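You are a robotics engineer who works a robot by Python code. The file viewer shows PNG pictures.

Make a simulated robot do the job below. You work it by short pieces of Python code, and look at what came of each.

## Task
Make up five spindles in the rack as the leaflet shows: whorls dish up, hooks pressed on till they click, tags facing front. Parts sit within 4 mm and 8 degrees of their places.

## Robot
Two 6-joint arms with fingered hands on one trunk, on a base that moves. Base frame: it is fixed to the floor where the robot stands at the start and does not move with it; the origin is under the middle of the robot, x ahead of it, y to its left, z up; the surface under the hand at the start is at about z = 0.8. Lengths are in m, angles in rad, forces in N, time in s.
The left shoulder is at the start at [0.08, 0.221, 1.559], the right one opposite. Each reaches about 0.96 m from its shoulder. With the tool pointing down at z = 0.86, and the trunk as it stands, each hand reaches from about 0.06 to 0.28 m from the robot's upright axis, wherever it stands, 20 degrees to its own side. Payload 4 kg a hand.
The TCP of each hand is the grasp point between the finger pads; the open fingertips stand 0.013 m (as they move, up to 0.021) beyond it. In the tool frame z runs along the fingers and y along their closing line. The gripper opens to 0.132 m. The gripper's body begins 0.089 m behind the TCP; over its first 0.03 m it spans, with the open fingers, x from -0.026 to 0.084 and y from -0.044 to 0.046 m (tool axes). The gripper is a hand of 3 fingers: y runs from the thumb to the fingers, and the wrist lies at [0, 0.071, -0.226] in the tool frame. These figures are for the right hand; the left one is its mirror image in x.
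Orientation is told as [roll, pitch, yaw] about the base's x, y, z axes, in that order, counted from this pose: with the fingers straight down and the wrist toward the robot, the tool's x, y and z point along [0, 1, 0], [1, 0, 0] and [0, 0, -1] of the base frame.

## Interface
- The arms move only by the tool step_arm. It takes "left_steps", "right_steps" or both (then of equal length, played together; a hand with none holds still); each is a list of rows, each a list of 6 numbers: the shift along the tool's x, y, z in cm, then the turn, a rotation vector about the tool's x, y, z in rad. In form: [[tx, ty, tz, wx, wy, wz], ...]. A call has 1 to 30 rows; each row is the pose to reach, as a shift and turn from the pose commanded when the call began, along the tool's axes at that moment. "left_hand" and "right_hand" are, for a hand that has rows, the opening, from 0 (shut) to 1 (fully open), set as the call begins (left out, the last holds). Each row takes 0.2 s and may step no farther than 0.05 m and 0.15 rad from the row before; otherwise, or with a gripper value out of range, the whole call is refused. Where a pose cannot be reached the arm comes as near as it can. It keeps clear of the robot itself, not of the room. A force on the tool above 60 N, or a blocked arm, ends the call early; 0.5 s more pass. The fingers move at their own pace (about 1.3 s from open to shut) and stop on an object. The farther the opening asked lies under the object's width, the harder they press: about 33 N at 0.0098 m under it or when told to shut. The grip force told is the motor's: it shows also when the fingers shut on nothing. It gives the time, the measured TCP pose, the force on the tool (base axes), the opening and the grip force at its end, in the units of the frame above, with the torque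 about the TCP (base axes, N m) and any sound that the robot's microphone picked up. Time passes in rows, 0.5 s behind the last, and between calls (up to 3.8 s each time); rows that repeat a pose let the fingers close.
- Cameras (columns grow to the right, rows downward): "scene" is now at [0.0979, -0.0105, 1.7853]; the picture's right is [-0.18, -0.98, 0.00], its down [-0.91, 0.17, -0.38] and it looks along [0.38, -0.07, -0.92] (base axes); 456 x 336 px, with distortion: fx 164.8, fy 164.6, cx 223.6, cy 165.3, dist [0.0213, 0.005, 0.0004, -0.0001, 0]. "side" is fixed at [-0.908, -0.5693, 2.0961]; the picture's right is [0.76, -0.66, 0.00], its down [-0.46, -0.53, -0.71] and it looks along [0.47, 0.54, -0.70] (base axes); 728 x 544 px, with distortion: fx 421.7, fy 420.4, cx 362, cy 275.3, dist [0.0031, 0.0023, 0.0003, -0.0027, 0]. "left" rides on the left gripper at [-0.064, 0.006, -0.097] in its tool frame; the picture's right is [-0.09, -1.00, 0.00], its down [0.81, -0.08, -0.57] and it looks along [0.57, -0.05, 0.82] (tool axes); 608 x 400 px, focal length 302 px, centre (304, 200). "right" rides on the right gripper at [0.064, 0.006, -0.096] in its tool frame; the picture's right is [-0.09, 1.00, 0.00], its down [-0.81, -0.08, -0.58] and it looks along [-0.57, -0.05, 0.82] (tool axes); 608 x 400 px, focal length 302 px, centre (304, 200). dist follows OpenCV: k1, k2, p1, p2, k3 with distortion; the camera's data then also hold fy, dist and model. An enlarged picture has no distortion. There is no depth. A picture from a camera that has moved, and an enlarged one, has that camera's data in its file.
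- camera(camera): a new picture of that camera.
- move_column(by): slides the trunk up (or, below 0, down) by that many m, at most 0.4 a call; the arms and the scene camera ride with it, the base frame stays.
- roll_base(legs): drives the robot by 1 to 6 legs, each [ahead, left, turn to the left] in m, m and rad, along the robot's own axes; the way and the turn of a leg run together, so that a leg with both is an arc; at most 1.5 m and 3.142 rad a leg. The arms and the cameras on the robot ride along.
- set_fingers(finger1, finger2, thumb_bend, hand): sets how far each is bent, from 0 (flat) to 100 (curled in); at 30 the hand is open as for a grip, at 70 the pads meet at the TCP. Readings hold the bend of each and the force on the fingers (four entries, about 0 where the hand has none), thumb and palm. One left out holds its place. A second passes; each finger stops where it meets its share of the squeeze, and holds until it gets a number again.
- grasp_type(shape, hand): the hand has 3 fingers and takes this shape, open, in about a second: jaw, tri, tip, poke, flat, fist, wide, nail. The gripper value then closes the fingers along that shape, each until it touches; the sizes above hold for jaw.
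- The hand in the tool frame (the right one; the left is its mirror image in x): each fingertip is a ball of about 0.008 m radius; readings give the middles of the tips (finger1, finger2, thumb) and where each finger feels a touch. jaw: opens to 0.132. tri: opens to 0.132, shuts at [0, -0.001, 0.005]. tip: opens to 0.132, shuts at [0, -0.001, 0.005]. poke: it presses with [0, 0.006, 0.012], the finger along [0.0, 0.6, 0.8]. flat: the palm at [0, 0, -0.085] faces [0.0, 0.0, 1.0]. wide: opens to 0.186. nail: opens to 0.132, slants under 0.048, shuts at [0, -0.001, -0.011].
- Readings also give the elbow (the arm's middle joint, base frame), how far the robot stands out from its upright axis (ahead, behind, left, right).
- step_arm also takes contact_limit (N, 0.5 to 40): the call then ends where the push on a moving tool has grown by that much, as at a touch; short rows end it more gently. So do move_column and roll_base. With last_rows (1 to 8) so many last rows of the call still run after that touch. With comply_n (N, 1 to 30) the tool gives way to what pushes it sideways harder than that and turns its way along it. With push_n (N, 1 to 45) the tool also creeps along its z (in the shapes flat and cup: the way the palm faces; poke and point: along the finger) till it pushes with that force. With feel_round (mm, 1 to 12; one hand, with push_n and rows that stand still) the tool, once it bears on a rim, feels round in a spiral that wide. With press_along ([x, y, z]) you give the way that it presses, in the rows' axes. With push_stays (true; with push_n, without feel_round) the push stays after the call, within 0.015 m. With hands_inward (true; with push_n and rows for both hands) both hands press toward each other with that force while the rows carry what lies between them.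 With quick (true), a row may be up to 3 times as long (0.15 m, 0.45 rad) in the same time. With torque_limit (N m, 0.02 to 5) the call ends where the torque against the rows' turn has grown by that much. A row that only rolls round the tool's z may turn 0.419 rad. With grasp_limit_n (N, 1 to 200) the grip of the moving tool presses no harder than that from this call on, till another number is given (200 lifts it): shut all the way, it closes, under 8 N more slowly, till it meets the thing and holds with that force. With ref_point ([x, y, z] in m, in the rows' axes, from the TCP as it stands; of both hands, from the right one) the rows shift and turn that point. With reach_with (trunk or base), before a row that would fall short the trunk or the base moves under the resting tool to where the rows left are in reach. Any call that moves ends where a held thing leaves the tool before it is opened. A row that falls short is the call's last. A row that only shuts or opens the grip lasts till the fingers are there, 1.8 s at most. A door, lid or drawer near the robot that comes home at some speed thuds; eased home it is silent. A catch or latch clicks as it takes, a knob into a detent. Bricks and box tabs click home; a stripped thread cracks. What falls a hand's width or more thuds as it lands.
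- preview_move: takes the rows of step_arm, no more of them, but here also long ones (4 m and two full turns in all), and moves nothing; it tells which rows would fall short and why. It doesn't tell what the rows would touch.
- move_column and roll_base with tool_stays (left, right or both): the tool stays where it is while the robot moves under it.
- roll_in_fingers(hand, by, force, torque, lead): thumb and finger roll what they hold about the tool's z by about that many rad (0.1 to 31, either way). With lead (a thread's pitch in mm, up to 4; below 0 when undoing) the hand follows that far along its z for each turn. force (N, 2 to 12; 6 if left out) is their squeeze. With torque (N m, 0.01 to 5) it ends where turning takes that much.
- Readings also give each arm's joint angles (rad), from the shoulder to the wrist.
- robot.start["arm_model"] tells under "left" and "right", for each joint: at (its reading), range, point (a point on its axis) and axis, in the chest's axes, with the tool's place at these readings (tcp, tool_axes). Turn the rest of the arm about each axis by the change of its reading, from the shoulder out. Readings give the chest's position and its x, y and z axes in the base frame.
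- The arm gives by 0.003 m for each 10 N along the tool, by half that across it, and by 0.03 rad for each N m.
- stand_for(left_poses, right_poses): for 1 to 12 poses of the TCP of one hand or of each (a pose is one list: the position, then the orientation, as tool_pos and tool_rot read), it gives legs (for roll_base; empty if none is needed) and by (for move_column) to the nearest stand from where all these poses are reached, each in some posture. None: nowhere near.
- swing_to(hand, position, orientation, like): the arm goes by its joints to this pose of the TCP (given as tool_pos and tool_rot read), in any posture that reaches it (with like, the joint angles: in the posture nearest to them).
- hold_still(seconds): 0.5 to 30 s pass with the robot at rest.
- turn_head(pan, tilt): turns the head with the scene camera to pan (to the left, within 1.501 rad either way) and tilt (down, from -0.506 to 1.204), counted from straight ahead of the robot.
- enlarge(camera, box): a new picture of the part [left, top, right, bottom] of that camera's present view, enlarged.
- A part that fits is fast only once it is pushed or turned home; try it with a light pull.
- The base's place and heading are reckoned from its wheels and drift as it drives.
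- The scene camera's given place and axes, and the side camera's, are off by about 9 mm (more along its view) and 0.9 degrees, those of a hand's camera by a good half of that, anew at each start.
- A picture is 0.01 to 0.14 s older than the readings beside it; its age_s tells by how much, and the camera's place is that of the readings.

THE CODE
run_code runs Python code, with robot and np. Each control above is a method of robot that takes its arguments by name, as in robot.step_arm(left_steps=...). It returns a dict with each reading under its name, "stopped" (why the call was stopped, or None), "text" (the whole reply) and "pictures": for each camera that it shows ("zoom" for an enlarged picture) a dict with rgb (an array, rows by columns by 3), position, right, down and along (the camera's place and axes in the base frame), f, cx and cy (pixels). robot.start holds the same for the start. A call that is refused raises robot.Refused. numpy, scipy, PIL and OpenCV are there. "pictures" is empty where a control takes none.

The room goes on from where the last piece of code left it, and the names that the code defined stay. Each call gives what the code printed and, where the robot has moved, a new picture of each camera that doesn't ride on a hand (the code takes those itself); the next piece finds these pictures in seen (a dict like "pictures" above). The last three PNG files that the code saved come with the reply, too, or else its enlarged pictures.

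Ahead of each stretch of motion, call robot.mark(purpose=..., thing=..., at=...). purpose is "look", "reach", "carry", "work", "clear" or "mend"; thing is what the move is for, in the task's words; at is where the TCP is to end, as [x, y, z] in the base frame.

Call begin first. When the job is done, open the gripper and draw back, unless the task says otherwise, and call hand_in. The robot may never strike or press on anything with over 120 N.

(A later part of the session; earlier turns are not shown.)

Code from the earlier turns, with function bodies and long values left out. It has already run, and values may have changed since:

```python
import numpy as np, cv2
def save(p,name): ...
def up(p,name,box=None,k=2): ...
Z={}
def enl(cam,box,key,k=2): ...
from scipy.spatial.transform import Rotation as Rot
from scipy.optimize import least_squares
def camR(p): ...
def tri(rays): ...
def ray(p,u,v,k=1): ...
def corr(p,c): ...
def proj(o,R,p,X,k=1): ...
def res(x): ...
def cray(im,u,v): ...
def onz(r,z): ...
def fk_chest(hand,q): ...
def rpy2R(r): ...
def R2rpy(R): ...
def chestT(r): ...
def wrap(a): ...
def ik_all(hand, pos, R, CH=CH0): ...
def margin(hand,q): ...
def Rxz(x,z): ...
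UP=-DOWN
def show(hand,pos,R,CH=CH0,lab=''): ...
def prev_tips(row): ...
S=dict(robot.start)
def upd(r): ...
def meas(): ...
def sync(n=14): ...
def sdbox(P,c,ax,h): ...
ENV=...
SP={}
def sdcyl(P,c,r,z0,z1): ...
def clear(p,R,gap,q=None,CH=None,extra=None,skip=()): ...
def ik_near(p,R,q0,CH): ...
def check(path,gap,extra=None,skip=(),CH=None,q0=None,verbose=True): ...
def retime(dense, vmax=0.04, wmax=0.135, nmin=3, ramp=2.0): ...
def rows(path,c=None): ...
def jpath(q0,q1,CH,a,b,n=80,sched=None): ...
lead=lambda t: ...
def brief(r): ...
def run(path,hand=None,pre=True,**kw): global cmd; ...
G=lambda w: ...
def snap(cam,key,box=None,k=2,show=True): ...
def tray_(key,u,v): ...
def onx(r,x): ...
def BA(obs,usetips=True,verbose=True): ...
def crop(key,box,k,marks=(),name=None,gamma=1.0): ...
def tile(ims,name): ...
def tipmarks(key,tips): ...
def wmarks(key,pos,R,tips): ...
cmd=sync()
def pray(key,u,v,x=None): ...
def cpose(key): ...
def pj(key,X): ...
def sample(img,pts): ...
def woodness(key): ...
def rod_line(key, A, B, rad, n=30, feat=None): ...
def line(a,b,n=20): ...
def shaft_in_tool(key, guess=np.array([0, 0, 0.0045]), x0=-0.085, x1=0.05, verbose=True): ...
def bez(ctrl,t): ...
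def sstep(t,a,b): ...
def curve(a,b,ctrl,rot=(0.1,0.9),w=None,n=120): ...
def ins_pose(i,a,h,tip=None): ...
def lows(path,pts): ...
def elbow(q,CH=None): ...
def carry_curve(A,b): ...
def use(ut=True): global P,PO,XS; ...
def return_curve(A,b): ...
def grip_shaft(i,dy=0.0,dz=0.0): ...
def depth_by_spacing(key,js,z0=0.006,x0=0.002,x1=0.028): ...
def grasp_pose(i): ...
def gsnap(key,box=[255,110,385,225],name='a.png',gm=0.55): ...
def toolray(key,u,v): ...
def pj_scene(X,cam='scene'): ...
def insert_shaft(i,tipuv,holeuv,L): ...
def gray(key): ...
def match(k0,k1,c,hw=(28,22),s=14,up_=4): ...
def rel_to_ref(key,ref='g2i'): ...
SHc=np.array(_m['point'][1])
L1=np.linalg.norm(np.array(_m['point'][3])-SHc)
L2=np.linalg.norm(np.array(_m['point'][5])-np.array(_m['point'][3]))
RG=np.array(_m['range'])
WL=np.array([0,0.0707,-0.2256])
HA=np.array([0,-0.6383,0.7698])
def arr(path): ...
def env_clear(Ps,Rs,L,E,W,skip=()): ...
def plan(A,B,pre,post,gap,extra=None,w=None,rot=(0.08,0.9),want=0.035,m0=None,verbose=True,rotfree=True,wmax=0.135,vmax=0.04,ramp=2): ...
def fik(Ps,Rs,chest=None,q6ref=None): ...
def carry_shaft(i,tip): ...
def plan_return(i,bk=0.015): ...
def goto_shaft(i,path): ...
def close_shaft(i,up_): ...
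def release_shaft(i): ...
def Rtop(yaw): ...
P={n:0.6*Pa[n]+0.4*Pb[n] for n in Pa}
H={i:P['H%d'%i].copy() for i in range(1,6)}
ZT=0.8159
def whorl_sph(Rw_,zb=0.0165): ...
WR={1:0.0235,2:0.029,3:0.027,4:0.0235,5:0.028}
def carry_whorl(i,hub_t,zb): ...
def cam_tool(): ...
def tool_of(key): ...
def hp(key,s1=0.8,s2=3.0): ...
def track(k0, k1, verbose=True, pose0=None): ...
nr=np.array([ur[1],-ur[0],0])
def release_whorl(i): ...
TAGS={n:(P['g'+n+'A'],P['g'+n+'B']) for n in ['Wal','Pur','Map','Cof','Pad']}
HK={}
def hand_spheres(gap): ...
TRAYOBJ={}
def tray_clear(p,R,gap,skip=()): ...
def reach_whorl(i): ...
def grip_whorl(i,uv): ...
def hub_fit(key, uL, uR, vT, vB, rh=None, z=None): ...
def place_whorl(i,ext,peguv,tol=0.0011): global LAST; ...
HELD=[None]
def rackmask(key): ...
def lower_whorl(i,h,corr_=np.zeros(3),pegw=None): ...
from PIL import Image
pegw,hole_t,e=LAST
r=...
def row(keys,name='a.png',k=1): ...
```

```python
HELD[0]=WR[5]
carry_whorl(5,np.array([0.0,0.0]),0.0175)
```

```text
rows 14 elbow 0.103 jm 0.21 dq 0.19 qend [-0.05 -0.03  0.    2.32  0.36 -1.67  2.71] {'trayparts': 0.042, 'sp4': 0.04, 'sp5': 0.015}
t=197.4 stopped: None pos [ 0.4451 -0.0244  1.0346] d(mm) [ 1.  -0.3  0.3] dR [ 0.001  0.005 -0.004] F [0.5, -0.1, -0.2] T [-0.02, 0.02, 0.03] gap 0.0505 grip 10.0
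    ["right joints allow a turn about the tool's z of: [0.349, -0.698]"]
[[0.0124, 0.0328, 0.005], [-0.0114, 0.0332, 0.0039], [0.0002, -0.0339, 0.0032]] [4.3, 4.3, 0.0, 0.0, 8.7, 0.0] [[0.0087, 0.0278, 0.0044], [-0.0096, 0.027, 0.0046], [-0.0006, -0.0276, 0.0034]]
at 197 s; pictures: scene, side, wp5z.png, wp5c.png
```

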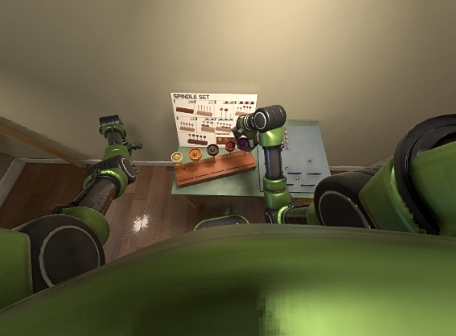

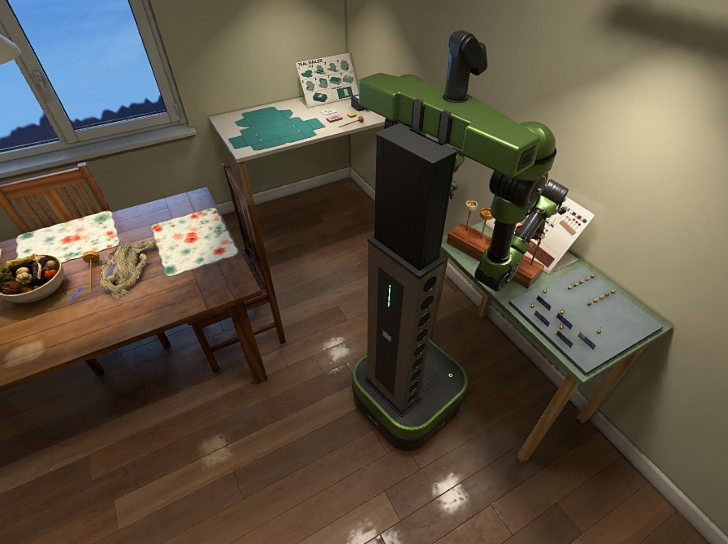

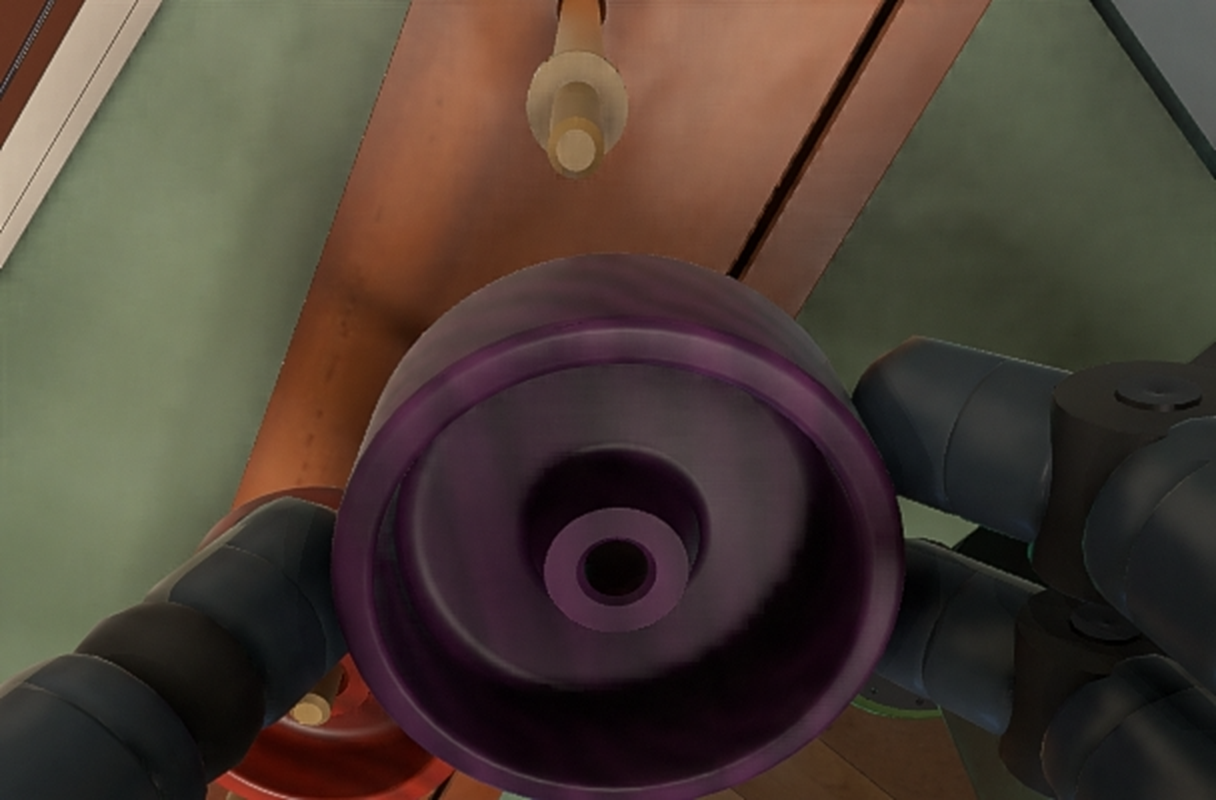

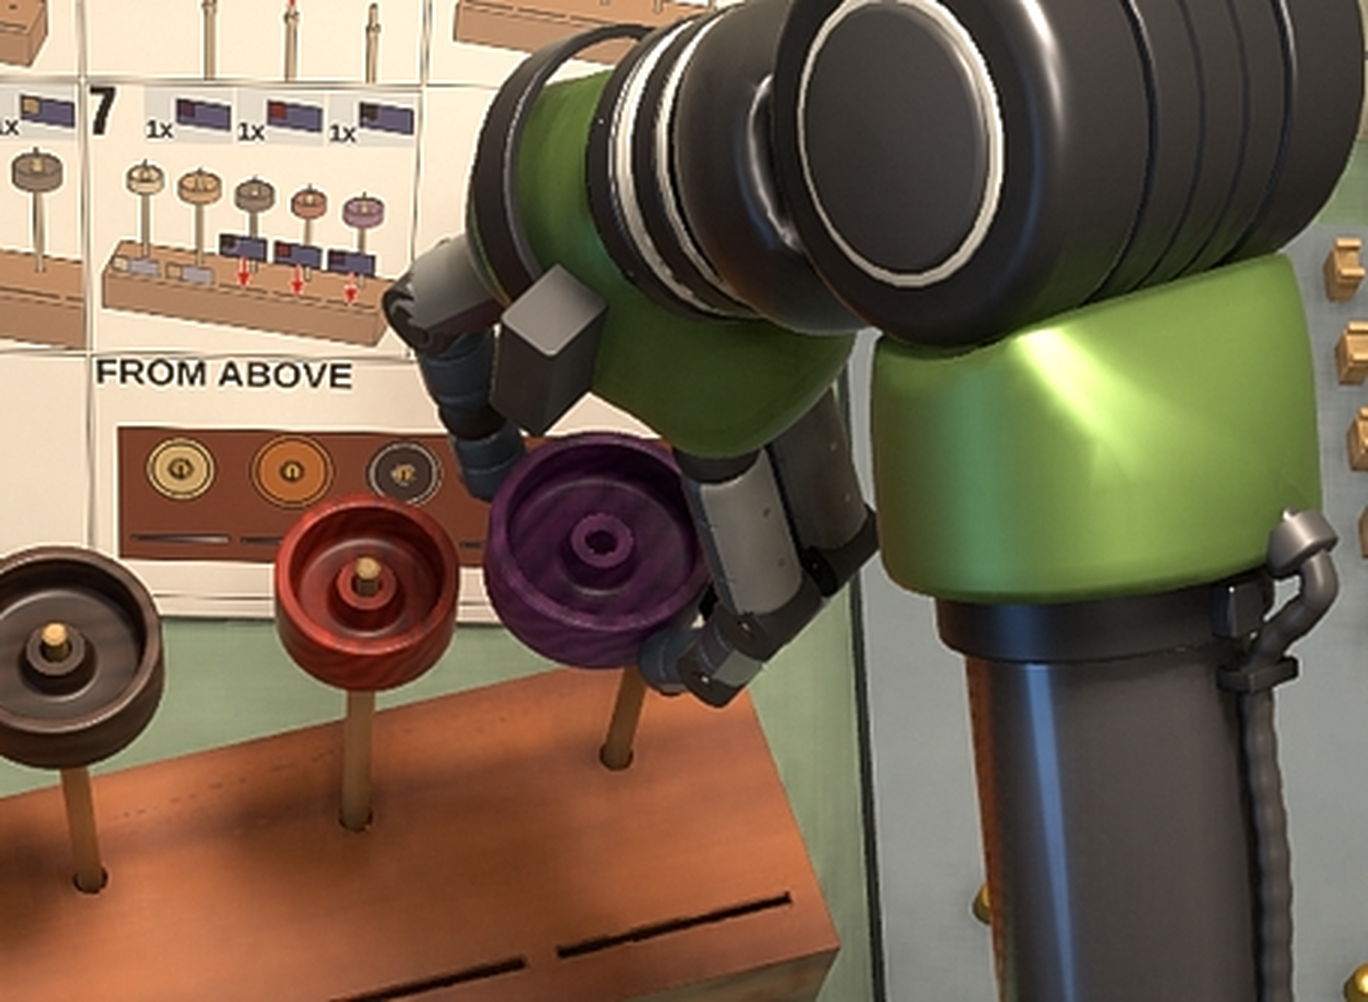

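```python
r=place_whorl(5,(544,689,507,631),(574,150))
pegw,hole_t,e=LAST
if r is None and cmd[0][2]>1.02 and np.hypot(e[0],e[1])<0.0018:
    r=lower_whorl(5,-e[2],np.array([e[0],e[1],0]),pegw)
```

```text
hub [0.0004 0.0004 0.0009] [ 0.2 -0.2 -0.2  0.2] peg [ 0.4664 -0.0526  1.0088] lean [ 1.3 -0.1]
clear at the end {}
t=198.7 stopped: None pos [ 0.4659 -0.0517  1.0269] d(mm) [-0.4  0.6 -1.8] dR [ 0.001  0.005 -0.004] F [0.2, -0.5, 0.0] T [-0.01, -0.02, -0.02] gap 0.0505 grip 9.9
    ["right joints allow a turn about the tool's z of: [0.349, -0.698]"]
track n 1021 corr 0.98 dx [ 0.76  0.56 -0.44] drot [ 0.0003 -0.0006 -0.0002]
peg - hole (base, mm) [ 0.62 -0.06 -2.59]
t=201.7 stopped: stopped in row 11 (right hand): the force on the tool changed by as much as was asked; the commanded pose now lies on the row's line, as far along as the tool got pos [ 0.4661 -0.0531  1.0003] d(mm) [ 0.6 -0.7  0.5] dR [ 0.001  0.005 -0.004] F [0.7, -0.7, 1.5] T [0.0, 0.03, -0.02] gap 0.0505 grip 9.7
    ["right joints allow a turn about the tool's z of: [0.349, -0.698]", "stopped in row 11 (right hand): the force on the tool changed by as much as was asked; the commanded pose now lies on the row's line, as far along as the tool got"]
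went 0.028919723389491447 of 0.02808649809287492 [4.6, 4.8, 0.0, 0.0, 9.2, 0.0]
at 202 s; pictures: scene, side, wd5.png
```

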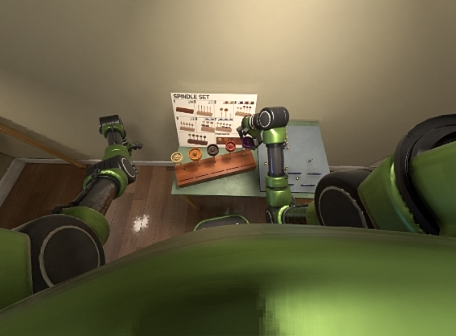

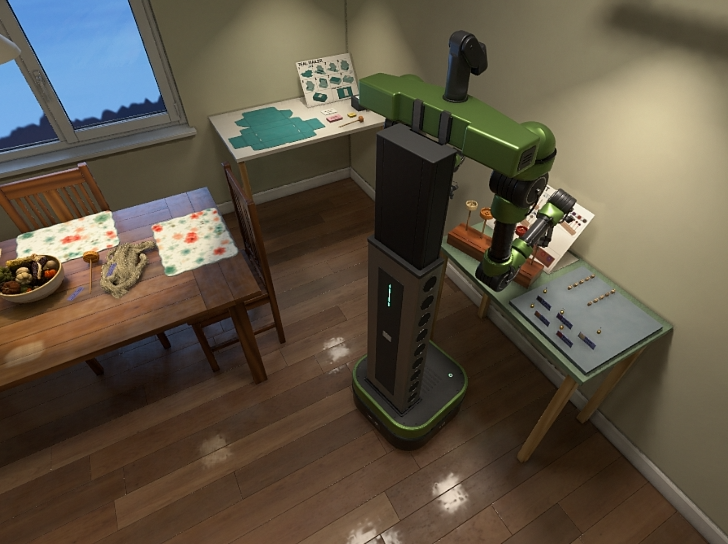

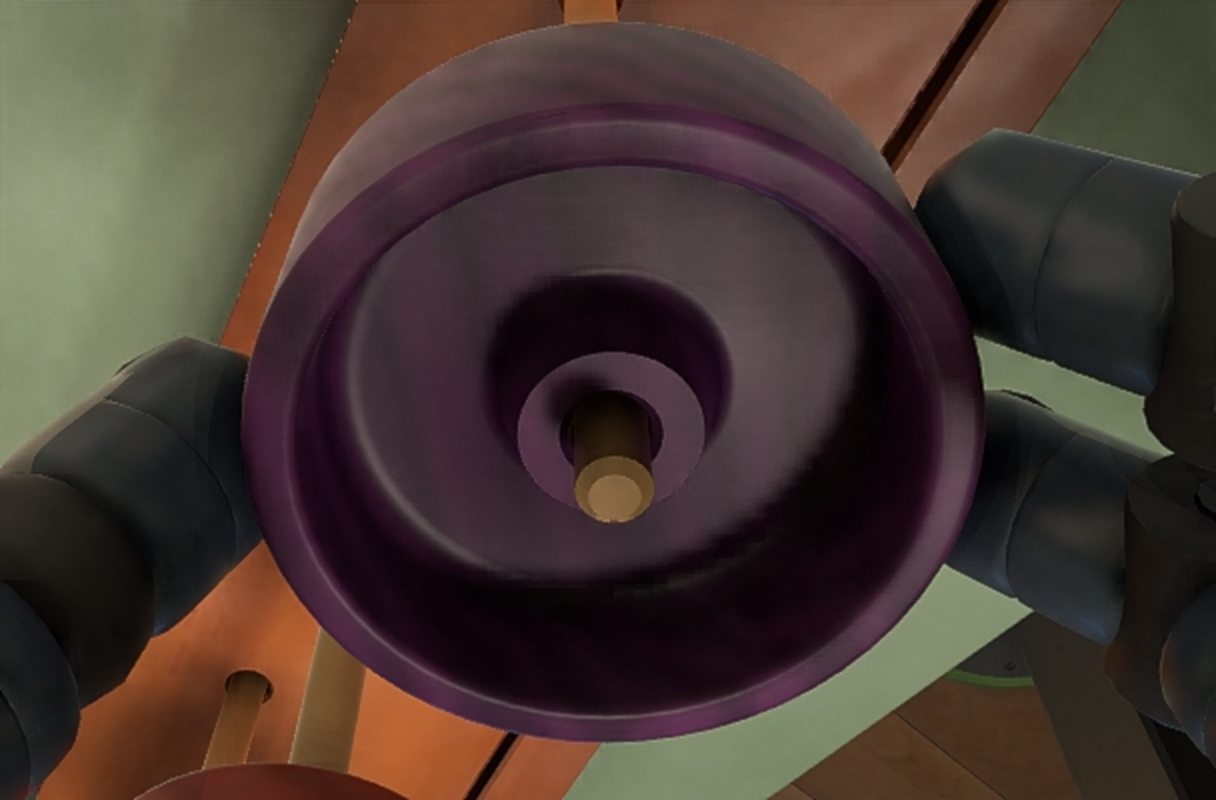

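```python
print(list(Z.keys()))
row(['hkE1','hkA1','hkB1'],'a.png')
row(['hkCDB1','hkA5'],'b.png')
```

```text
['rack_sc', 'parts_sc', 'rack_sd', 'tags_sd', 'shafts_sd', 'whorls_sd', 'r_top', 'r_bot', 'r_left', 'hand_sd', 'lhand_sc', 'rhand_sc', 'leaf_sd', 'base_sc', 'base_sd', 'v1', 'tray_sc', 'v1z', 'hand2_sd', 'v1t', 'v1b', 'v0', 'v2', 'v2a', 'v2b', 'rack_sc2', 'rack_sd2', 'above_sc', 'g1', 'g1b', 'g1c', 'g1d', 'g1s', 'i1', 'i1z', 'i1s', 'i1c', 'i1d', 'rel1', 'p2', 's1c', 's1s', 'g2d', 'g2e', 'g2s', 'g2f', 'g2t', 'g2g', 'g2h', 'g2i', 'i2z', 'i2c', 'i2d', 'p3', 'q3', 'g3h', 'g3i', 'i3z', 'i3d', 'i3e', 'i3c', 'i3s', 'i3c2', 'i3f', 'p4', 'q4', 'g4h', 'g4i', 'q4b', 'i4z', 'i4d', 'p5', 'q5', 'g5h', 'g5i', 'i5z', 'i5d', 'rel5', 'wm0', 'pegs_c', 'pegs_s', 'tray_s2', 'tray_c2', 'wm1', 'wm2', 'wp1', 'wp1z', 'wp1c', 'wm3', 'wh1', 'wd1', 'wr1', 'wa2', 'hkE1', 'hkCDB1', 'wg2', 'wp2', 'wp2z', 'wp2c', 'wh2', 'wd2', 'wr2', 'wa3', 'hkA1', 'hkB1', 'wg3', 'wp3', 'wp3z', 'wp3c', 'wh3', 'wd3', 'wa4', 'hkC4', 'hkD4', 'hkE4', 'wg4', 'wp4', 'wp4z', 'wp4c', 'wh4', 'wd4', 'wa5', 'hkE5', 'hkC5', 'hkD5', 'hkA5', 'wg5', 'wp5', 'wp5z', 'wp5c', 'wh5', 'wd5']
at 202 s; pictures: a.png, b.png
```

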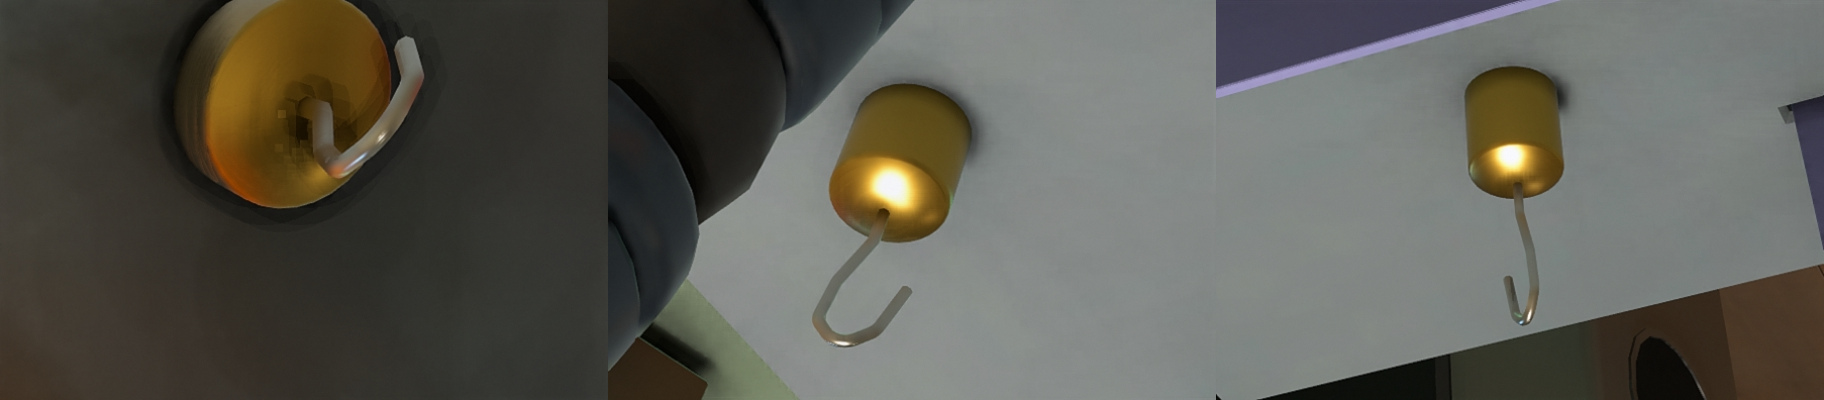

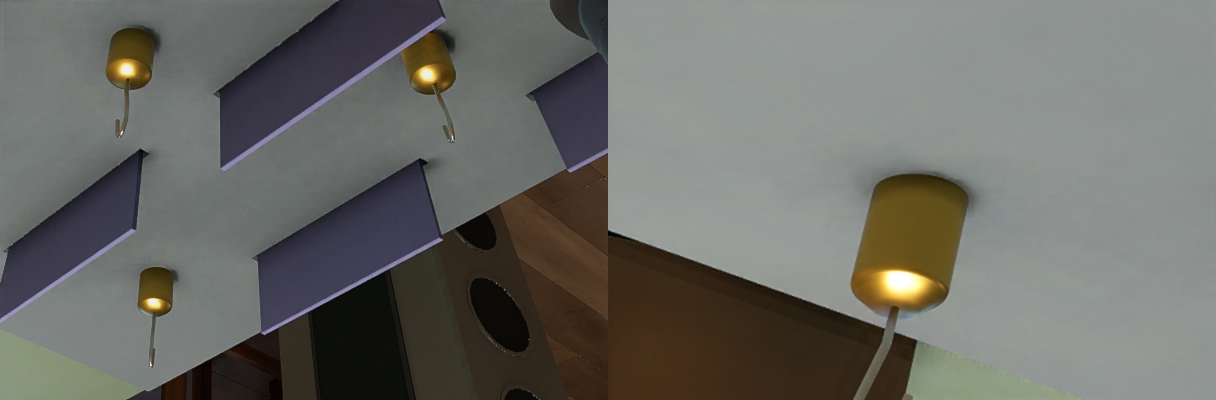

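```python
X=np.array([HK['E'][0],HK['E'][1],0.83])
for key in ['hkE5','hkE1','hkE4']:
    uv=pj(key,X); print(key,uv,{k:(v if not hasattr(v,'shape') or v.size<5 else v.shape) for k,v in Z[key].items()})
print(TRAYOBJ)
print(SP)
print(ENV if not callable(ENV) else 'fn')
```

```text
<lambda> (w)
hkE5 [308.5962 197.101 ] {'position': array([ 0.4984, -0.495 ,  0.9645]), 'right': array([-0.8532, -0.5218,  0.0045]), 'down': array([-0.4242,  0.6985,  0.5763]), 'along': array([-0.3039,  0.4898, -0.8172]), 'f': 2014.1, 'cx': -342.7, 'cy': -66.7, 'age_s': 0.09, 'rgb': (400, 608, 3), 'tool': (array([ 0.4656, -0.4408,  0.8689]), array([[ 0.5969, -0.8023, -0.0052],
       [-0.8023, -0.5969, -0.0014],
       [-0.002 ,  0.005 , -1.    ]])), 'cmd': (array([ 0.4658, -0.44  ,  0.8681]), array([[ 0.5985, -0.8011,  0.    ],
       [-0.8011, -0.5985,  0.    ],
       [ 0.    ,  0.    , -1.    ]])), 'cam': 'right', 'chest': (4, 4)}
hkE1 [329.4609 131.1846] {'position': array([ 0.4199, -0.4079,  0.965 ]), 'right': array([-0.8521, -0.5233,  0.0011]), 'down': array([-0.4282,  0.6984,  0.5735]), 'along': array([-0.3009,  0.4882, -0.8192]), 'f': 1831.0, 'cx': -247.5, 'cy': 1212.1, 'age_s': 0.099, 'rgb': (400, 608, 3), 'tool': (array([ 0.3844, -0.3525,  0.8689]), array([[ 0.5977, -0.8017, -0.001 ],
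       [-0.8017, -0.5977, -0.002 ],
       [ 0.001 ,  0.002 , -1.    ]])), 'cmd': (array([ 0.3852, -0.3544,  0.8681]), array([[ 0.5985, -0.8011,  0.    ],
       [-0.8011, -0.5985,  0.    ],
       [ 0.    ,  0.    , -1.    ]])), 'cam': 'right', 'chest': (4, 4)}
hkE4 [305.8873 178.1248] {'position': array([ 0.3637, -0.5175,  0.9637]), 'right': array([-0.9685, -0.2492,  0.0047]), 'down': array([-0.2013,  0.7932,  0.5747]), 'along': array([-0.1469,  0.5557, -0.8183]), 'f': 2014.1, 'cx': 810.7, 'cy': 200.0, 'age_s': 0.093, 'rgb': (400, 608, 3), 'tool': (array([ 0.3474, -0.4574,  0.8662]), array([[ 0.3397, -0.9405, -0.0067],
       [-0.9405, -0.3397,  0.0008],
       [-0.003 ,  0.006 , -1.    ]])), 'cmd': (array([ 0.3474, -0.4577,  0.8681]), array([[ 0.335 , -0.9422,  0.    ],
       [-0.9422, -0.335 ,  0.    ],
       [ 0.    ,  0.    , -1.    ]])), 'cam': 'right', 'chest': (4, 4)}
{'tagWal': <function <lambda> at 0x7f4d5c77d760>, 'tagPur': <function <lambda> at 0x7f4d5c77c5e0>, 'tagMap': <function <lambda> at 0x7f4d5c77c400>, 'tagCof': <function <lambda> at 0x7f4d5c77cc20>, 'tagPad': <function <lambda> at 0x7f4d5c77ccc0>, 'hookA': <function <lambda> at 0x7f4d5c77cae0>, 'hookB': <function <lambda> at 0x7f4d5c77ce00>, 'hookC': <function <lambda> at 0x7f4d5c77c900>, 'hookD': <function <lambda> at 0x7f4d5c77d8a0>, 'hookE': <function <lambda> at 0x7f4d5c77d260>, 'wh5': <function <lambda> at 0x7f4d5c77efc0>, 'crad': <function <lambda> at 0x7f4d5c77d440>}
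{1: (1.01, 0.0235), 2: (1.01, 0.029), 3: (1.01, 0.027), 4: (1.01, 0.0235), 5: (1.012, 0)}
{'table': <function <lambda> at 0x7f4d5c9afec0>, 'wall': <function <lambda> at 0x7f4d5c72b740>, 'rack': <function <lambda> at 0x7f4d5c9f0040>, 'leaf': <function <lambda> at 0x7f4d5c9f00e0>, 'trayparts': <function <lambda> at 0x7f4d5c9f0180>}
at 202 s; pictures: none, as the robot has not moved
```

```python
def capmask(key):
    a=np.asarray(Z[key]['rgb']).astype(float); r,g,b=a[...,0],a[...,1],a[...,2]
    m=((r-b)>0.32*r)&(g>0.55*r)&(r>25)&(r>g*0.97)
    m=cv2.morphologyEx(m.astype(np.uint8),cv2.MORPH_OPEN,np.ones((5,5),np.uint8))
    return m
def caphull(key,seed):
    m=capmask(key); n,lab,st,cen=cv2.connectedComponentsWithStats(m)
    j=1+np.argmin([np.linalg.norm(cen[k]-seed)+ (1e3 if st[k,4]<150 else 0) for k in range(1,n)])
    pts=np.argwhere(lab==j)[:,::-1].astype(np.float32); return cv2.convexHull(pts)[:,0,:]+0.5
def supp(h,n=36):
    a=np.linspace(0,2*np.pi,n,endpoint=False); return (h@np.stack([np.cos(a),np.sin(a)])).max(0)
an=np.linspace(0,2*np.pi,90)
def cappts(rc,hc,hd):
    out=[np.stack([r*np.cos(an),r*np.sin(an),z+0*an],1) for r,z in ((rc,0),(rc,hc),(rc*0.6,hc+hd*0.7),(0.001,hc+hd))]
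    return np.concatenate(out)
def pjm(key,X):
    o,R=cpose(key); p=Z[key]; q=(np.atleast_2d(X)-o)@R; return np.stack([p['f']*q[:,0]/q[:,2]+p['cx'],p['f']*q[:,1]/q[:,2]+p['cy']],1)
HV={'hkE5':('E',(311,203),(381,252),(357,349)),'hkC5':('C',(310,191),(295,285),(309,333)),'hkC4':('C',(296,197),(282,296),(269,344)),'hkD4':('D',(290,186),(311,287),(304,336)),
    'hkA1':('A',(275,212),(299,290),(234,342)),'hkB1':('B',(302,185),(292,278),(308,322))}
HV2={'hkD5':('D',(298,196),(317,292),(333,339)),'hkE1':('E',(311,108),(406,45),None)}
HU={k:supp(caphull(k,np.array(v[1])-[0,60])) for k,v in HV.items()}
allv={**HV,**HV2}; keys=list(allv); names='ABCDE'
def resid(x):
    rc,hc,hd,tr,tz,ar,az=x[:7]; ps=dict(zip(names,x[7:12])); out=[]
    for j,k in enumerate(keys):
        nm,b,t,ap=allv[k]; c=np.array([x[12+2*j],x[13+2*j],ZT]); u=np.array([np.cos(ps[nm]),np.sin(ps[nm]),0])
        if k in HU: out.append((supp(pjm(k,c+cappts(rc,hc,hd)))-HU[k])*0.3)
        out.append(pjm(k,c+UP*(hc+hd))[0]-b); out.append(pjm(k,c+u*tr+UP*tz)[0]-t)
        if ap: out.append((pjm(k,c+u*ar+UP*az)[0]-ap)*0.3)
    return np.concatenate(out)
best=None
for ps0 in ([3,1,2,2,3],[3.5,2.5,1.5,2.5,3.5],[3,-1,-1,-1,3]):
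    x0=np.array([0.006,0.012,0.002,0.004,0.024,0.001,0.031]+ps0+sum([list(HK[allv[k][0]][:2]) for k in keys],[]))
    s=least_squares(resid,x0,x_scale=np.array([1e-3]*7+[0.1]*5+[1e-3]*(2*len(keys))))
    print(s.cost,np.round(s.x[:7]*1000,2),np.round(s.x[7:12],2))
    if best is None or s.cost<best.cost: best=s
HF=best.x
for j,k in enumerate(keys): print(k,HF[12+2*j:14+2*j],HK[allv[k][0]][:2])
print(np.round(best.fun[-12:],1))
```

```text
21.30307218465651 [ 5.92 11.02  2.22  4.57 23.19  0.06 30.91] [ 3.87  8.41  1.69  2.26 10.95]
21.30307218462271 [ 5.92 11.02  2.22  4.57 23.19  0.06 30.91] [3.87 2.13 1.69 2.26 4.67]
956.9322365076375 [ 5.89 11.14  2.11  4.39 26.64 -0.09 30.93] [ 4.36  0.04 -1.12 -1.28  4.95]
hkE5 [ 0.38   -0.4112] [ 0.3816 -0.4122]
hkC5 [ 0.3617 -0.2679] [ 0.3637 -0.2706]
hkC4 [ 0.3647 -0.2672] [ 0.3637 -0.2706]
hkD4 [ 0.2958 -0.3063] [ 0.2953 -0.3095]
hkA1 [ 0.4122 -0.1656] [ 0.4122 -0.1659]
hkB1 [ 0.3035 -0.176 ] [ 0.3047 -0.1762]
hkD5 [ 0.2923 -0.3068] [ 0.2953 -0.3095]
hkE1 [ 0.3833 -0.4127] [ 0.3816 -0.4122]
[ 1.2 -0.7 -0.1  0.2 -0.1 -0.1  0.6 -0.1 -1.1 -0.7  1.   0.6]
at 202 s; pictures: none, as the robot has not moved
```

```python
PSI=dict(zip('ABCDE',HF[7:12])); PT=np.arctan2(-nr[1],-nr[0])%(2*np.pi)
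wrap=lambda a:(a+np.pi)%(2*np.pi)-np.pi
DEL={k:wrap(PT-v) for k,v in PSI.items()}; print(PT,DEL)
HKP={'A':np.array([0.4122,-0.1657,ZT]),'B':np.array([0.3038,-0.176,ZT]),'C':np.array([0.3633,-0.2685,ZT]),'D':np.array([0.2945,-0.3072,ZT]),'E':np.array([0.3816,-0.412,ZT])}
yaws=np.arange(-0.3,-3.9,-0.15)
print('RG',RG)
for nm in 'ABCDE':
    out=[]
    for y in yaws:
        R=Rtop(y); p=HKP[nm]+UP*0.0145-R[:,1]*0.003
        Q,E_,W_,eb,jm=fik(p[None],R[None],q6ref=1.5)
        k,c=tray_clear(p,R,0.018,skip=('hook'+nm,'wh5'))
        out.append('%.2f:%s/%d'%(y,'ok' if jm[0]>0.05 and eb[0]>0.0 else 'x',c*1000))
    print(nm,' '.join(out))
for i in range(1,6):
    out=[]
    for y in np.arange(-0.3,-3.9,-0.1):
        R=Rtop(y); ps=np.array([[H[i][0],H[i][1],z] for z in (1.012,1.04)])
        Q,E_,W_,eb,jm=fik(ps,np.array([R,R]),q6ref=2.0)
        cl=env_clear(ps,np.array([R,R]),hand_spheres(0.02),E_,W_,skip=('sp%d'%i,)); c=min(v.min() for v in cl.values())
        if jm.min()>0.0 and eb.min()>0: out.append('%.1f:%.2f/%d/%d'%(y,jm.min(),eb.min()*1000,c*1000))
    print(i,' '.join(out))
```

```text
3.2112100772168577 {'A': np.float64(-0.6621270332617111), 'B': np.float64(1.083899314313939), 'C': np.float64(1.5227003419464333), 'D': np.float64(0.9551780536159722), 'E': np.float64(-1.4547762654224718)}
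RG [[-1.8675  1.8675]
 [-1.1519  2.1642]
 [ 0.      0.    ]
 [ 0.0349  2.5656]
 [-2.8623  2.8623]
 [-2.0071  2.0071]
 [-3.002   3.002 ]]
A -0.30:x/11 -0.45:x/17 -0.60:x/22 -0.75:x/28 -0.90:x/33 -1.05:x/38 -1.20:x/42 -1.35:x/40 -1.50:ok/38 -1.65:ok/35 -1.80:ok/32 -1.95:ok/28 -2.10:ok/24 -2.25:ok/20 -2.40:ok/17 -2.55:ok/14 -2.70:ok/12 -2.85:ok/12 -3.00:ok/13 -3.15:ok/15 -3.30:x/13 -3.45:x/12 -3.60:x/12 -3.75:x/15
B -0.30:x/6 -0.45:x/6 -0.60:x/6 -0.75:x/6 -0.90:x/7 -1.05:x/9 -1.20:x/10 -1.35:x/7 -1.50:x/2 -1.65:x/-1 -1.80:ok/-4 -1.95:ok/-3 -2.10:ok/0 -2.25:ok/3 -2.40:ok/0 -2.55:ok/-4 -2.70:ok/-3 -2.85:ok/0 -3.00:x/3 -3.15:x/3 -3.30:x/2 -3.45:x/2 -3.60:x/3 -3.75:x/4
C -0.30:x/-1 -0.45:x/2 -0.60:x/6 -0.75:x/3 -0.90:x/0 -1.05:x/-2 -1.20:x/0 -1.35:x/4 -1.50:x/9 -1.65:x/9 -1.80:x/6 -1.95:ok/1 -2.10:ok/-1 -2.25:ok/-5 -2.40:ok/-8 -2.55:ok/-10 -2.70:ok/-9 -2.85:ok/-7 -3.00:ok/-4 -3.15:ok/-7 -3.30:ok/-9 -3.45:ok/-9 -3.60:x/-8 -3.75:x/-5
D -0.30:x/-10 -0.45:x/-9 -0.60:x/-9 -0.75:x/-9 -0.90:x/-10 -1.05:x/-9 -1.20:x/-6 -1.35:x/-3 -1.50:x/0 -1.65:x/4 -1.80:x/8 -1.95:x/8 -2.10:ok/4 -2.25:ok/0 -2.40:ok/-1 -2.55:ok/-4 -2.70:ok/-7 -2.85:ok/-10 -3.00:ok/-8 -3.15:ok/-7 -3.30:ok/-7 -3.45:ok/-7 -3.60:ok/-7 -3.75:ok/-8
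E -0.30:x/25 -0.45:x/26 -0.60:x/27 -0.75:x/30 -0.90:x/34 -1.05:x/38 -1.20:x/44 -1.35:x/50 -1.50:x/56 -1.65:x/57 -1.80:x/54 -1.95:ok/49 -2.10:ok/45 -2.25:ok/41 -2.40:ok/37 -2.55:ok/34 -2.70:ok/32 -2.85:ok/31 -3.00:ok/31 -3.15:ok/31 -3.30:ok/32 -3.45:ok/32 -3.60:ok/31 -3.75:ok/31
1 -0.9:0.00/183/14 -1.0:0.06/178/14 -1.1:0.11/173/13 -1.2:0.16/168/13 -1.3:0.20/163/14 -1.4:0.25/159/14 -1.5:0.29/154/16 -1.6:0.33/150/14 -1.7:0.37/145/14 -1.8:0.37/142/13 -1.9:0.28/138/13 -2.0:0.20/135/14 -2.1:0.10/132/14 -2.2:0.01/130/16
2 -1.2:0.03/160/14 -1.3:0.08/155/15 -1.4:0.13/151/16 -1.5:0.18/146/17 -1.6:0.22/141/16 -1.7:0.27/137/15 -1.8:0.30/133/14 -1.9:0.34/129/14 -2.0:0.31/126/15 -2.1:0.22/123/16 -2.2:0.13/121/17 -2.3:0.04/119/19
3 -1.4:0.02/149/15 -1.5:0.07/143/15 -1.6:0.11/138/15 -1.7:0.16/133/16 -1.8:0.21/128/17 -1.9:0.25/124/17 -2.0:0.28/120/17 -2.1:0.32/117/18 -2.2:0.27/114/20 -2.3:0.19/111/22 -2.4:0.10/109/24 -2.5:0.01/108/26
4 -1.7:0.05/139/17 -1.8:0.10/133/18 -1.9:0.15/128/20 -2.0:0.19/122/21 -2.1:0.23/117/23 -2.2:0.27/113/26 -2.3:0.31/108/28 -2.4:0.26/105/31 -2.5:0.18/102/33 -2.6:0.09/100/36 -2.7:0.00/99/38
5 -1.9:0.04/148/23 -2.0:0.09/142/25 -2.1:0.13/135/27 -2.2:0.18/129/29 -2.3:0.22/123/32 -2.4:0.26/117/34 -2.5:0.30/112/37 -2.6:0.27/108/39 -2.7:0.19/104/42 -2.8:0.10/100/43 -2.9:0.01/98/41
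at 202 s; pictures: none, as the robot has not moved
```

```python
ch0=np.array(S['chest position']); print(ch0, S['trunk travel left (down, up)'], S['stands out'], SHc, WL, HA, L1, L2)
def okyaws(ps,chest,tilt=0.0,ys=np.arange(-2*np.pi,0.001,0.05)+0.6,jmin=0.04):
    ok=[]
    for y in ys:
        R=Rtop(y)@Rot.from_rotvec([tilt,0,0]).as_matrix(); Q,E_,W_,eb,jm=fik(ps,np.array([R]*len(ps)),chest=chest)
        ok.append(jm.min()>jmin and eb.min()>0.0)
    out=[];st=None
    for y,o in zip(ys,ok):
        if o and st is None: st=y
        if not o and st is not None: out.append((round(float(st),2),round(float(y-0.05),2))); st=None
    if st is not None: out.append((round(float(st),2),round(float(ys[-1]),2)))
    return out
for dz in (0,0.07,0.145):
    ch=ch0+UP*dz; print('dz',dz)
    for nm in 'ABCDE': print(' ',nm,okyaws(np.array([HKP[nm]+UP*z for z in (0.014,0.05)]),ch))
    for i in range(1,6): print(' ',i,okyaws(np.array([[H[i][0],H[i][1],z] for z in (1.012,1.04)]),ch))
```

```text
[0.0045 0.1391 1.4407] [-0.693, 0.147] [0.703, 0.29, 0.449, 0.295] [ 0.0746 -0.2216  0.0003] [ 0.      0.0707 -0.2256] [ 0.     -0.6383  0.7698] 0.3768924117039238 0.34413585979958555
dz 0
  A [(-5.13, -3.53), (-3.23, -1.63)]
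  B [(-5.23, -4.03), (-2.88, -1.83)]
  C [(-5.48, -3.88), (-3.58, -1.98)]
  D [(-5.68, -4.08), (-3.78, -2.23)]
  E [(-5.68, -4.13), (-3.83, -2.08), (0.42, 0.57)]
  1 [(-3.73, -2.58), (-2.13, -0.98)]
  2 [(-3.78, -2.73), (-2.28, -1.23)]
  3 [(-3.83, -2.88), (-2.43, -1.48)]
  4 [(-3.98, -3.08), (-2.63, -1.68)]
  5 [(-4.18, -3.28), (-2.83, -1.93)]
dz 0.07
  A [(-5.43, -3.53), (-3.23, -1.33)]
  B [(-5.53, -3.98), (-2.98, -1.53)]
  C [(-5.68, -3.83), (-3.58, -1.63), (0.52, 0.57)]
  D [(-5.68, -4.08), (-3.83, -1.88), (0.32, 0.57)]
  E [(-5.68, -4.13), (-3.83, -1.68), (0.02, 0.57)]
  1 [(-3.98, -2.53), (-2.18, -0.73)]
  2 [(-4.03, -2.68), (-2.28, -0.98)]
  3 [(-4.13, -2.83), (-2.48, -1.23)]
  4 [(-4.28, -3.03), (-2.68, -1.43)]
  5 [(-4.48, -3.23), (-2.88, -1.63)]
dz 0.145
  A [(-5.68, -3.48), (-3.28, -0.58), (0.07, 0.57)]
  B [(-5.68, -3.93), (-3.18, -0.93), (0.17, 0.57)]
  C [(-5.68, -3.83), (-3.63, -0.93), (-0.23, 0.57)]
  D [(-5.68, -4.03), (-3.83, -1.28), (-0.33, 0.57)]
  E [(-5.68, -4.08), (-3.83, -0.98), (-0.68, 0.57)]
  1 [(-4.28, -2.53), (-2.18, -0.43)]
  2 [(-4.28, -2.68), (-2.33, -0.68)]
  3 [(-4.38, -2.83), (-2.48, -0.93)]
  4 [(-4.53, -3.03), (-2.68, -1.18)]
  5 [(-4.73, -3.23), (-2.88, -1.38)]
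at 202 s; pictures: none, as the robot has not moved
```

```python
SL={i:0.5*(P['S%da'%i]+P['S%db'%i]) for i in range(1,6)}
TC={k:np.array([*(0.5*(np.array(v[0])+np.array(v[1])))[:2],0.843]) for k,v in TAGS.items()}
print(SL,TC)
def Rt_(yaw,tilt): return Rtop(yaw)@Rot.from_rotvec([tilt,0,0]).as_matrix()
for dxy in [(0,0),(-0.06,0),(-0.1,-0.1),(0,-0.12)]:
  for dz in (0.145,):
    ch=ch0+np.array([*dxy,dz]); print('shift',dxy,'dz',dz)
    for fam,(y1,y2,sg) in {'yaw0':(-0.21,0.07,-1),'yawpi':(-3.35,-3.07,1)}.items():
        for tl in (0,0.12,0.25):
            o=[]
            for k in ['Map','Cof','Wal','Pad','Pur']:
                Q,E_,W_,eb,jm=fik(TC[k][None],Rt_(y1,sg*tl)[None],chest=ch); o.append('%s %.2f/%d/%.1f'%(k,jm[0],eb[0]*1000,Q[0,6]))
            for i in range(1,6):
                Q,E_,W_,eb,jm=fik((SL[i]+UP*0.025)[None],Rt_(y2,sg*tl)[None],chest=ch); o.append('S%d %.2f/%d/%.1f'%(i,jm[0],eb[0]*1000,Q[0,6]))
            print(' ',fam,tl,' '.join(o))
```

```text
{1: array([0.3843, 0.2711, 0.8617]), 2: array([0.39  , 0.1891, 0.8618]), 3: array([0.3957, 0.1073, 0.8618]), 4: array([0.4015, 0.0254, 0.8618]), 5: array([ 0.4073, -0.0566,  0.8618])} {'Wal': array([ 0.3484, -0.1987,  0.843 ]), 'Pur': array([ 0.3264, -0.3013,  0.843 ]), 'Map': array([ 0.3043, -0.4044,  0.843 ]), 'Cof': array([ 0.2733, -0.239 ,  0.843 ]), 'Pad': array([ 0.2499, -0.3468,  0.843 ])}
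shift (0, 0) dz 0.145
  yaw0 0 Map 0.27/283/-0.6 Cof 0.10/124/-0.4 Wal 0.07/155/-0.2 Pad 0.20/200/-0.6 Pur 0.14/208/-0.4 S1 0.28/189/0.6 S2 0.12/157/0.6 S3 0.02/141/0.4 S4 -0.04/135/0.2 S5 -0.06/141/0.0
  yaw0 0.12 Map 0.33/256/-0.6 Cof 0.20/103/-0.4 Wal 0.16/125/-0.2 Pad 0.28/182/-0.7 Pur 0.22/182/-0.4 S1 0.30/159/0.7 S2 0.17/133/0.6 S3 0.09/120/0.4 S4 0.04/111/0.2 S5 0.03/114/0.0
  yaw0 0.25 Map 0.41/233/-0.7 Cof 0.33/86/-0.4 Wal 0.28/95/-0.2 Pad 0.39/169/-0.7 Pur 0.32/158/-0.5 S1 0.36/134/0.7 S2 0.26/116/0.6 S3 0.19/105/0.5 S4 0.15/93/0.3 S5 0.14/88/0.0
  yawpi 0 Map 0.77/199/1.9 Cof 0.74/74/2.1 Wal 0.32/35/2.7 Pad 0.68/168/1.8 Pur 0.84/124/2.2 S1 0.89/106/-2.0 S2 0.87/108/-2.1 S3 0.65/105/-2.3 S4 0.33/92/-2.7 S5 -0.13/60/-3.1
  yawpi 0.12 Map 0.70/197/1.7 Cof 0.70/85/1.8 Wal 0.54/24/2.5 Pad 0.60/177/1.6 Pur 0.90/123/1.9 S1 0.84/104/-1.8 S2 0.98/107/-2.0 S3 0.83/108/-2.2 S4 0.48/93/-2.5 S5 -0.12/59/-3.1
  yawpi 0.25 Map 0.63/199/1.5 Cof 0.68/107/1.5 Wal 0.73/19/2.0 Pad 0.50/190/1.4 Pur 0.87/129/1.7 S1 0.78/102/-1.7 S2 0.92/109/-1.8 S3 0.90/116/-1.9 S4 0.76/100/-2.2 S5 -0.10/60/-3.1
shift (-0.06, 0) dz 0.145
  yaw0 0 Map 0.36/342/-0.5 Cof 0.09/168/-0.3 Wal 0.12/214/-0.1 Pad 0.19/234/-0.5 Pur 0.18/261/-0.3 S1 0.09/230/0.6 S2 0.22/222/0.5 S3 0.09/200/0.3 S4 0.02/195/0.2 S5 0.00/205/-0.0
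  yaw0 0.12 Map 0.36/299/-0.5 Cof 0.18/139/-0.3 Wal 0.18/180/-0.1 Pad 0.26/209/-0.6 Pur 0.24/227/-0.4 S1 0.43/222/0.6 S2 0.23/185/0.5 S3 0.13/168/0.4 S4 0.08/163/0.2 S5 0.06/172/-0.0
  yaw0 0.25 Map 0.42/267/-0.6 Cof 0.30/113/-0.3 Wal 0.28/146/-0.1 Pad 0.36/187/-0.6 Pur 0.33/196/-0.4 S1 0.42/183/0.6 S2 0.29/154/0.5 S3 0.21/139/0.4 S4 0.17/134/0.2 S5 0.16/141/-0.0
  yawpi 0 Map 0.91/214/2.0 Cof 0.60/69/2.4 Wal 0.15/71/2.9 Pad 0.87/158/2.0 Pur 0.66/137/2.3 S1 0.95/121/-2.1 S2 0.76/109/-2.2 S3 0.53/101/-2.5 S4 0.23/87/-2.8 S5 -0.13/74/3.1
  yawpi 0.12 Map 0.86/205/1.9 Cof 0.80/65/2.1 Wal 0.28/53/2.7 Pad 0.80/159/1.8 Pur 0.87/128/2.1 S1 0.96/111/-1.9 S2 0.91/108/-2.1 S3 0.69/104/-2.3 S4 0.34/87/-2.7 S5 -0.13/62/3.1
  yawpi 0.25 Map 0.80/201/1.6 Cof 0.76/67/1.8 Wal 0.60/39/2.4 Pad 0.73/165/1.6 Pur 0.96/123/1.8 S1 0.91/106/-1.7 S2 1.05/108/-1.9 S3 0.92/105/-2.1 S4 0.55/89/-2.4 S5 -0.12/57/3.1
shift (-0.1, -0.1) dz 0.145
  yaw0 0 Map 0.21/283/-0.3 Cof 0.07/149/0.0 Wal 0.15/218/0.1 Pad 0.10/187/-0.3 Pur 0.14/236/-0.1 S1 -0.71/231/0.7 S2 -0.32/243/0.5 S3 0.00/256/0.4 S4 0.25/270/0.3 S5 0.14/255/0.2
  yaw0 0.12 Map 0.26/246/-0.3 Cof 0.16/117/0.0 Wal 0.20/181/0.1 Pad 0.18/158/-0.3 Pur 0.20/199/-0.1 S1 -0.39/224/0.7 S2 0.02/236/0.6 S3 0.36/249/0.4 S4 0.23/223/0.3 S5 0.15/214/0.2
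  yaw0 0.25 Map 0.34/213/-0.4 Cof 0.27/85/0.0 Wal 0.30/145/0.2 Pad 0.29/130/-0.3 Pur 0.29/164/-0.1 S1 -0.13/214/0.7 S2 0.29/227/0.6 S3 0.39/207/0.5 S4 0.28/185/0.4 S5 0.22/179/0.2
  yawpi 0 Map 0.62/148/2.4 Cof -0.09/22/-3.1 Wal 0.21/72/-2.8 Pad 0.57/80/2.4 Pur 0.12/87/2.9 S1 0.25/184/-1.8 S2 0.78/160/-2.0 S3 0.75/133/-2.3 S4 0.52/118/-2.5 S5 0.24/109/-2.8
  yawpi 0.12 Map 0.82/136/2.2 Cof -0.07/19/-3.1 Wal 0.36/59/-2.6 Pad 0.81/73/2.2 Pur 0.24/68/2.8 S1 0.31/173/-1.6 S2 0.84/142/-1.9 S3 0.90/119/-2.1 S4 0.66/107/-2.3 S5 0.35/96/-2.7
  yawpi 0.25 Map 1.00/129/1.9 Cof 0.02/17/-3.0 Wal 0.69/54/-2.3 Pad 0.80/73/1.8 Pur 0.53/52/2.5 S1 0.34/160/-1.4 S2 0.86/128/-1.7 S3 1.10/111/-1.9 S4 0.89/103/-2.1 S5 0.55/90/-2.5
shift (0, -0.12) dz 0.145
  yaw0 0 Map 0.12/179/-0.4 Cof 0.06/49/0.0 Wal 0.07/106/0.2 Pad 0.10/102/-0.4 Pur 0.06/125/-0.1 S1 -0.20/196/0.7 S2 0.25/206/0.6 S3 0.19/178/0.6 S4 0.07/154/0.5 S5 -0.01/144/0.3
  yaw0 0.12 Map 0.21/155/-0.4 Cof 0.18/25/0.0 Wal 0.16/79/0.2 Pad 0.21/84/-0.4 Pur 0.16/96/-0.1 S1 0.06/187/0.8 S2 0.41/184/0.7 S3 0.23/150/0.6 S4 0.13/131/0.5 S5 0.07/120/0.3
  yaw0 0.25 Map 0.32/134/-0.5 Cof 0.32/17/0.0 Wal 0.29/58/0.2 Pad 0.34/70/-0.4 Pur 0.28/66/-0.2 S1 0.23/177/0.8 S2 0.43/155/0.8 S3 0.30/127/0.7 S4 0.22/113/0.5 S5 0.17/102/0.3
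  yawpi 0 Map 0.87/110/2.1 Cof -0.06/8/-3.1 Wal 0.40/61/-2.6 Pad 0.68/73/2.0 Pur 0.29/9/2.7 S1 0.58/135/-1.7 S2 0.85/108/-1.9 S3 0.93/108/-2.1 S4 0.74/108/-2.3 S5 0.48/99/-2.5
  yawpi 0.12 Map 0.83/114/1.9 Cof 0.01/8/-3.0 Wal 0.66/66/-2.3 Pad 0.65/92/1.7 Pur 0.52/0/2.5 S1 0.62/123/-1.6 S2 0.80/102/-1.8 S3 0.92/107/-1.9 S4 0.91/108/-2.1 S5 0.65/101/-2.4
  yawpi 0.25 Map 0.81/124/1.6 Cof 0.51/10/-2.3 Wal 0.68/76/-1.9 Pad 0.63/125/1.4 Pur 0.67/-3/2.0 S1 0.60/113/-1.4 S2 0.75/101/-1.6 S3 0.87/105/-1.7 S4 0.98/112/-1.9 S5 0.85/107/-2.1
at 202 s; pictures: none, as the robot has not moved
```

```python
print(TAGS)
def seg_d(Pt,a,b):
    d=(b-a)[:2]; t=np.clip(((Pt[:,:2]-a[:2])@d)/(d@d),0,1); return np.linalg.norm(Pt[:,:2]-a[:2]-t[:,None]*d,axis=1)
def tag_d(Pt,k):
    a,b=map(np.array,TAGS[k]); h=np.maximum(seg_d(Pt,a,b)-0.001,0); v=np.maximum(Pt[:,2]-0.843,0); return np.hypot(h,v)
def fine_spheres(gap):
    y=gap/2+0.008; L=[]
    for x,s in ((0.012,1),(-0.012,1),(0,-1)):
        j2=0.0245+0.42*gap-(0.001 if s<0 else 0); j1=0.0385+0.255*gap+(0.006 if s<0 else 0)
        pts=[np.array([x,s*y,0.005]),np.array([x,s*j2,-0.008-0.08*gap]),np.array([x,s*j1,-0.039-0.11*gap])]; rs=[0.008,0.0095,0.0115]
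        for k in range(2):
            for t in np.linspace(0,1,7): L.append((*(pts[k]*(1-t)+pts[k+1]*t),rs[k]*(1-t)+rs[k+1]*t))
    return np.array(L)
for nm in 'BCD':
    o=[]
    for y in np.arange(-1.5,-3.3,-0.1):
        R=Rtop(y); p=HKP[nm]+UP*0.0145-R[:,1]*0.003; L=fine_spheres(0.016); Pt=p+L[:,:3]@R.T
        c={k:(tag_d(Pt,k)-L[:,3]).min() for k in TAGS}; k=min(c,key=c.get); o.append('%.1f:%s%.1f'%(y,k[0:2],c[k]*1000))
    print(nm,' '.join(o))
```

```text
{'Wal': (array([ 0.3558, -0.1643,  0.8426]), array([ 0.341 , -0.2331,  0.8431])), 'Pur': (array([ 0.334 , -0.2673,  0.8425]), array([ 0.3189, -0.3354,  0.843 ])), 'Map': (array([ 0.3116, -0.3704,  0.8429]), array([ 0.2969, -0.4385,  0.8431])), 'Cof': (array([ 0.2808, -0.2048,  0.8427]), array([ 0.2659, -0.2732,  0.8429])), 'Pad': (array([ 0.2573, -0.3127,  0.843 ]), array([ 0.2426, -0.3809,  0.843 ]))}
B -1.5:Co2.5 -1.6:Co-0.4 -1.7:Co-3.3 -1.8:Co-5.4 -1.9:Co-5.7 -2.0:Co-4.0 -2.1:Co-1.4 -2.2:Co1.7 -2.3:Co1.3 -2.4:Co-1.7 -2.5:Co-4.3 -2.6:Co-5.8 -2.7:Co-5.2 -2.8:Co-3.0 -2.9:Co-0.1 -3.0:Wa2.5 -3.1:Wa1.6 -3.2:Wa0.9
C -1.5:Wa8.4 -1.6:Pu10.6 -1.7:Pu8.9 -1.8:Pu5.9 -1.9:Pu2.9 -2.0:Pu0.2 -2.1:Pu-2.3 -2.2:Pu-4.6 -2.3:Pu-6.5 -2.4:Pu-7.7 -2.5:Pu-9.1 -2.6:Pu-9.5 -2.7:Pu-9.5 -2.8:Pu-9.1 -2.9:Pu-6.7 -3.0:Pu-5.4 -3.1:Pu-7.1 -3.2:Pu-7.9
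D -1.5:Pu-0.3 -1.6:Pu2.7 -1.7:Pu5.6 -1.8:Pu8.2 -1.9:Pa9.1 -2.0:Pa6.3 -2.1:Pa3.7 -2.2:Pa1.4 -2.3:Pa-0.7 -2.4:Pa-2.6 -2.5:Pu-4.3 -2.6:Pu-6.6 -2.7:Pu-7.9 -2.8:Pu-8.8 -2.9:Pu-9.5 -3.0:Pu-9.3 -3.1:Pu-9.2 -3.2:Pu-9.2
at 202 s; pictures: none, as the robot has not moved
```

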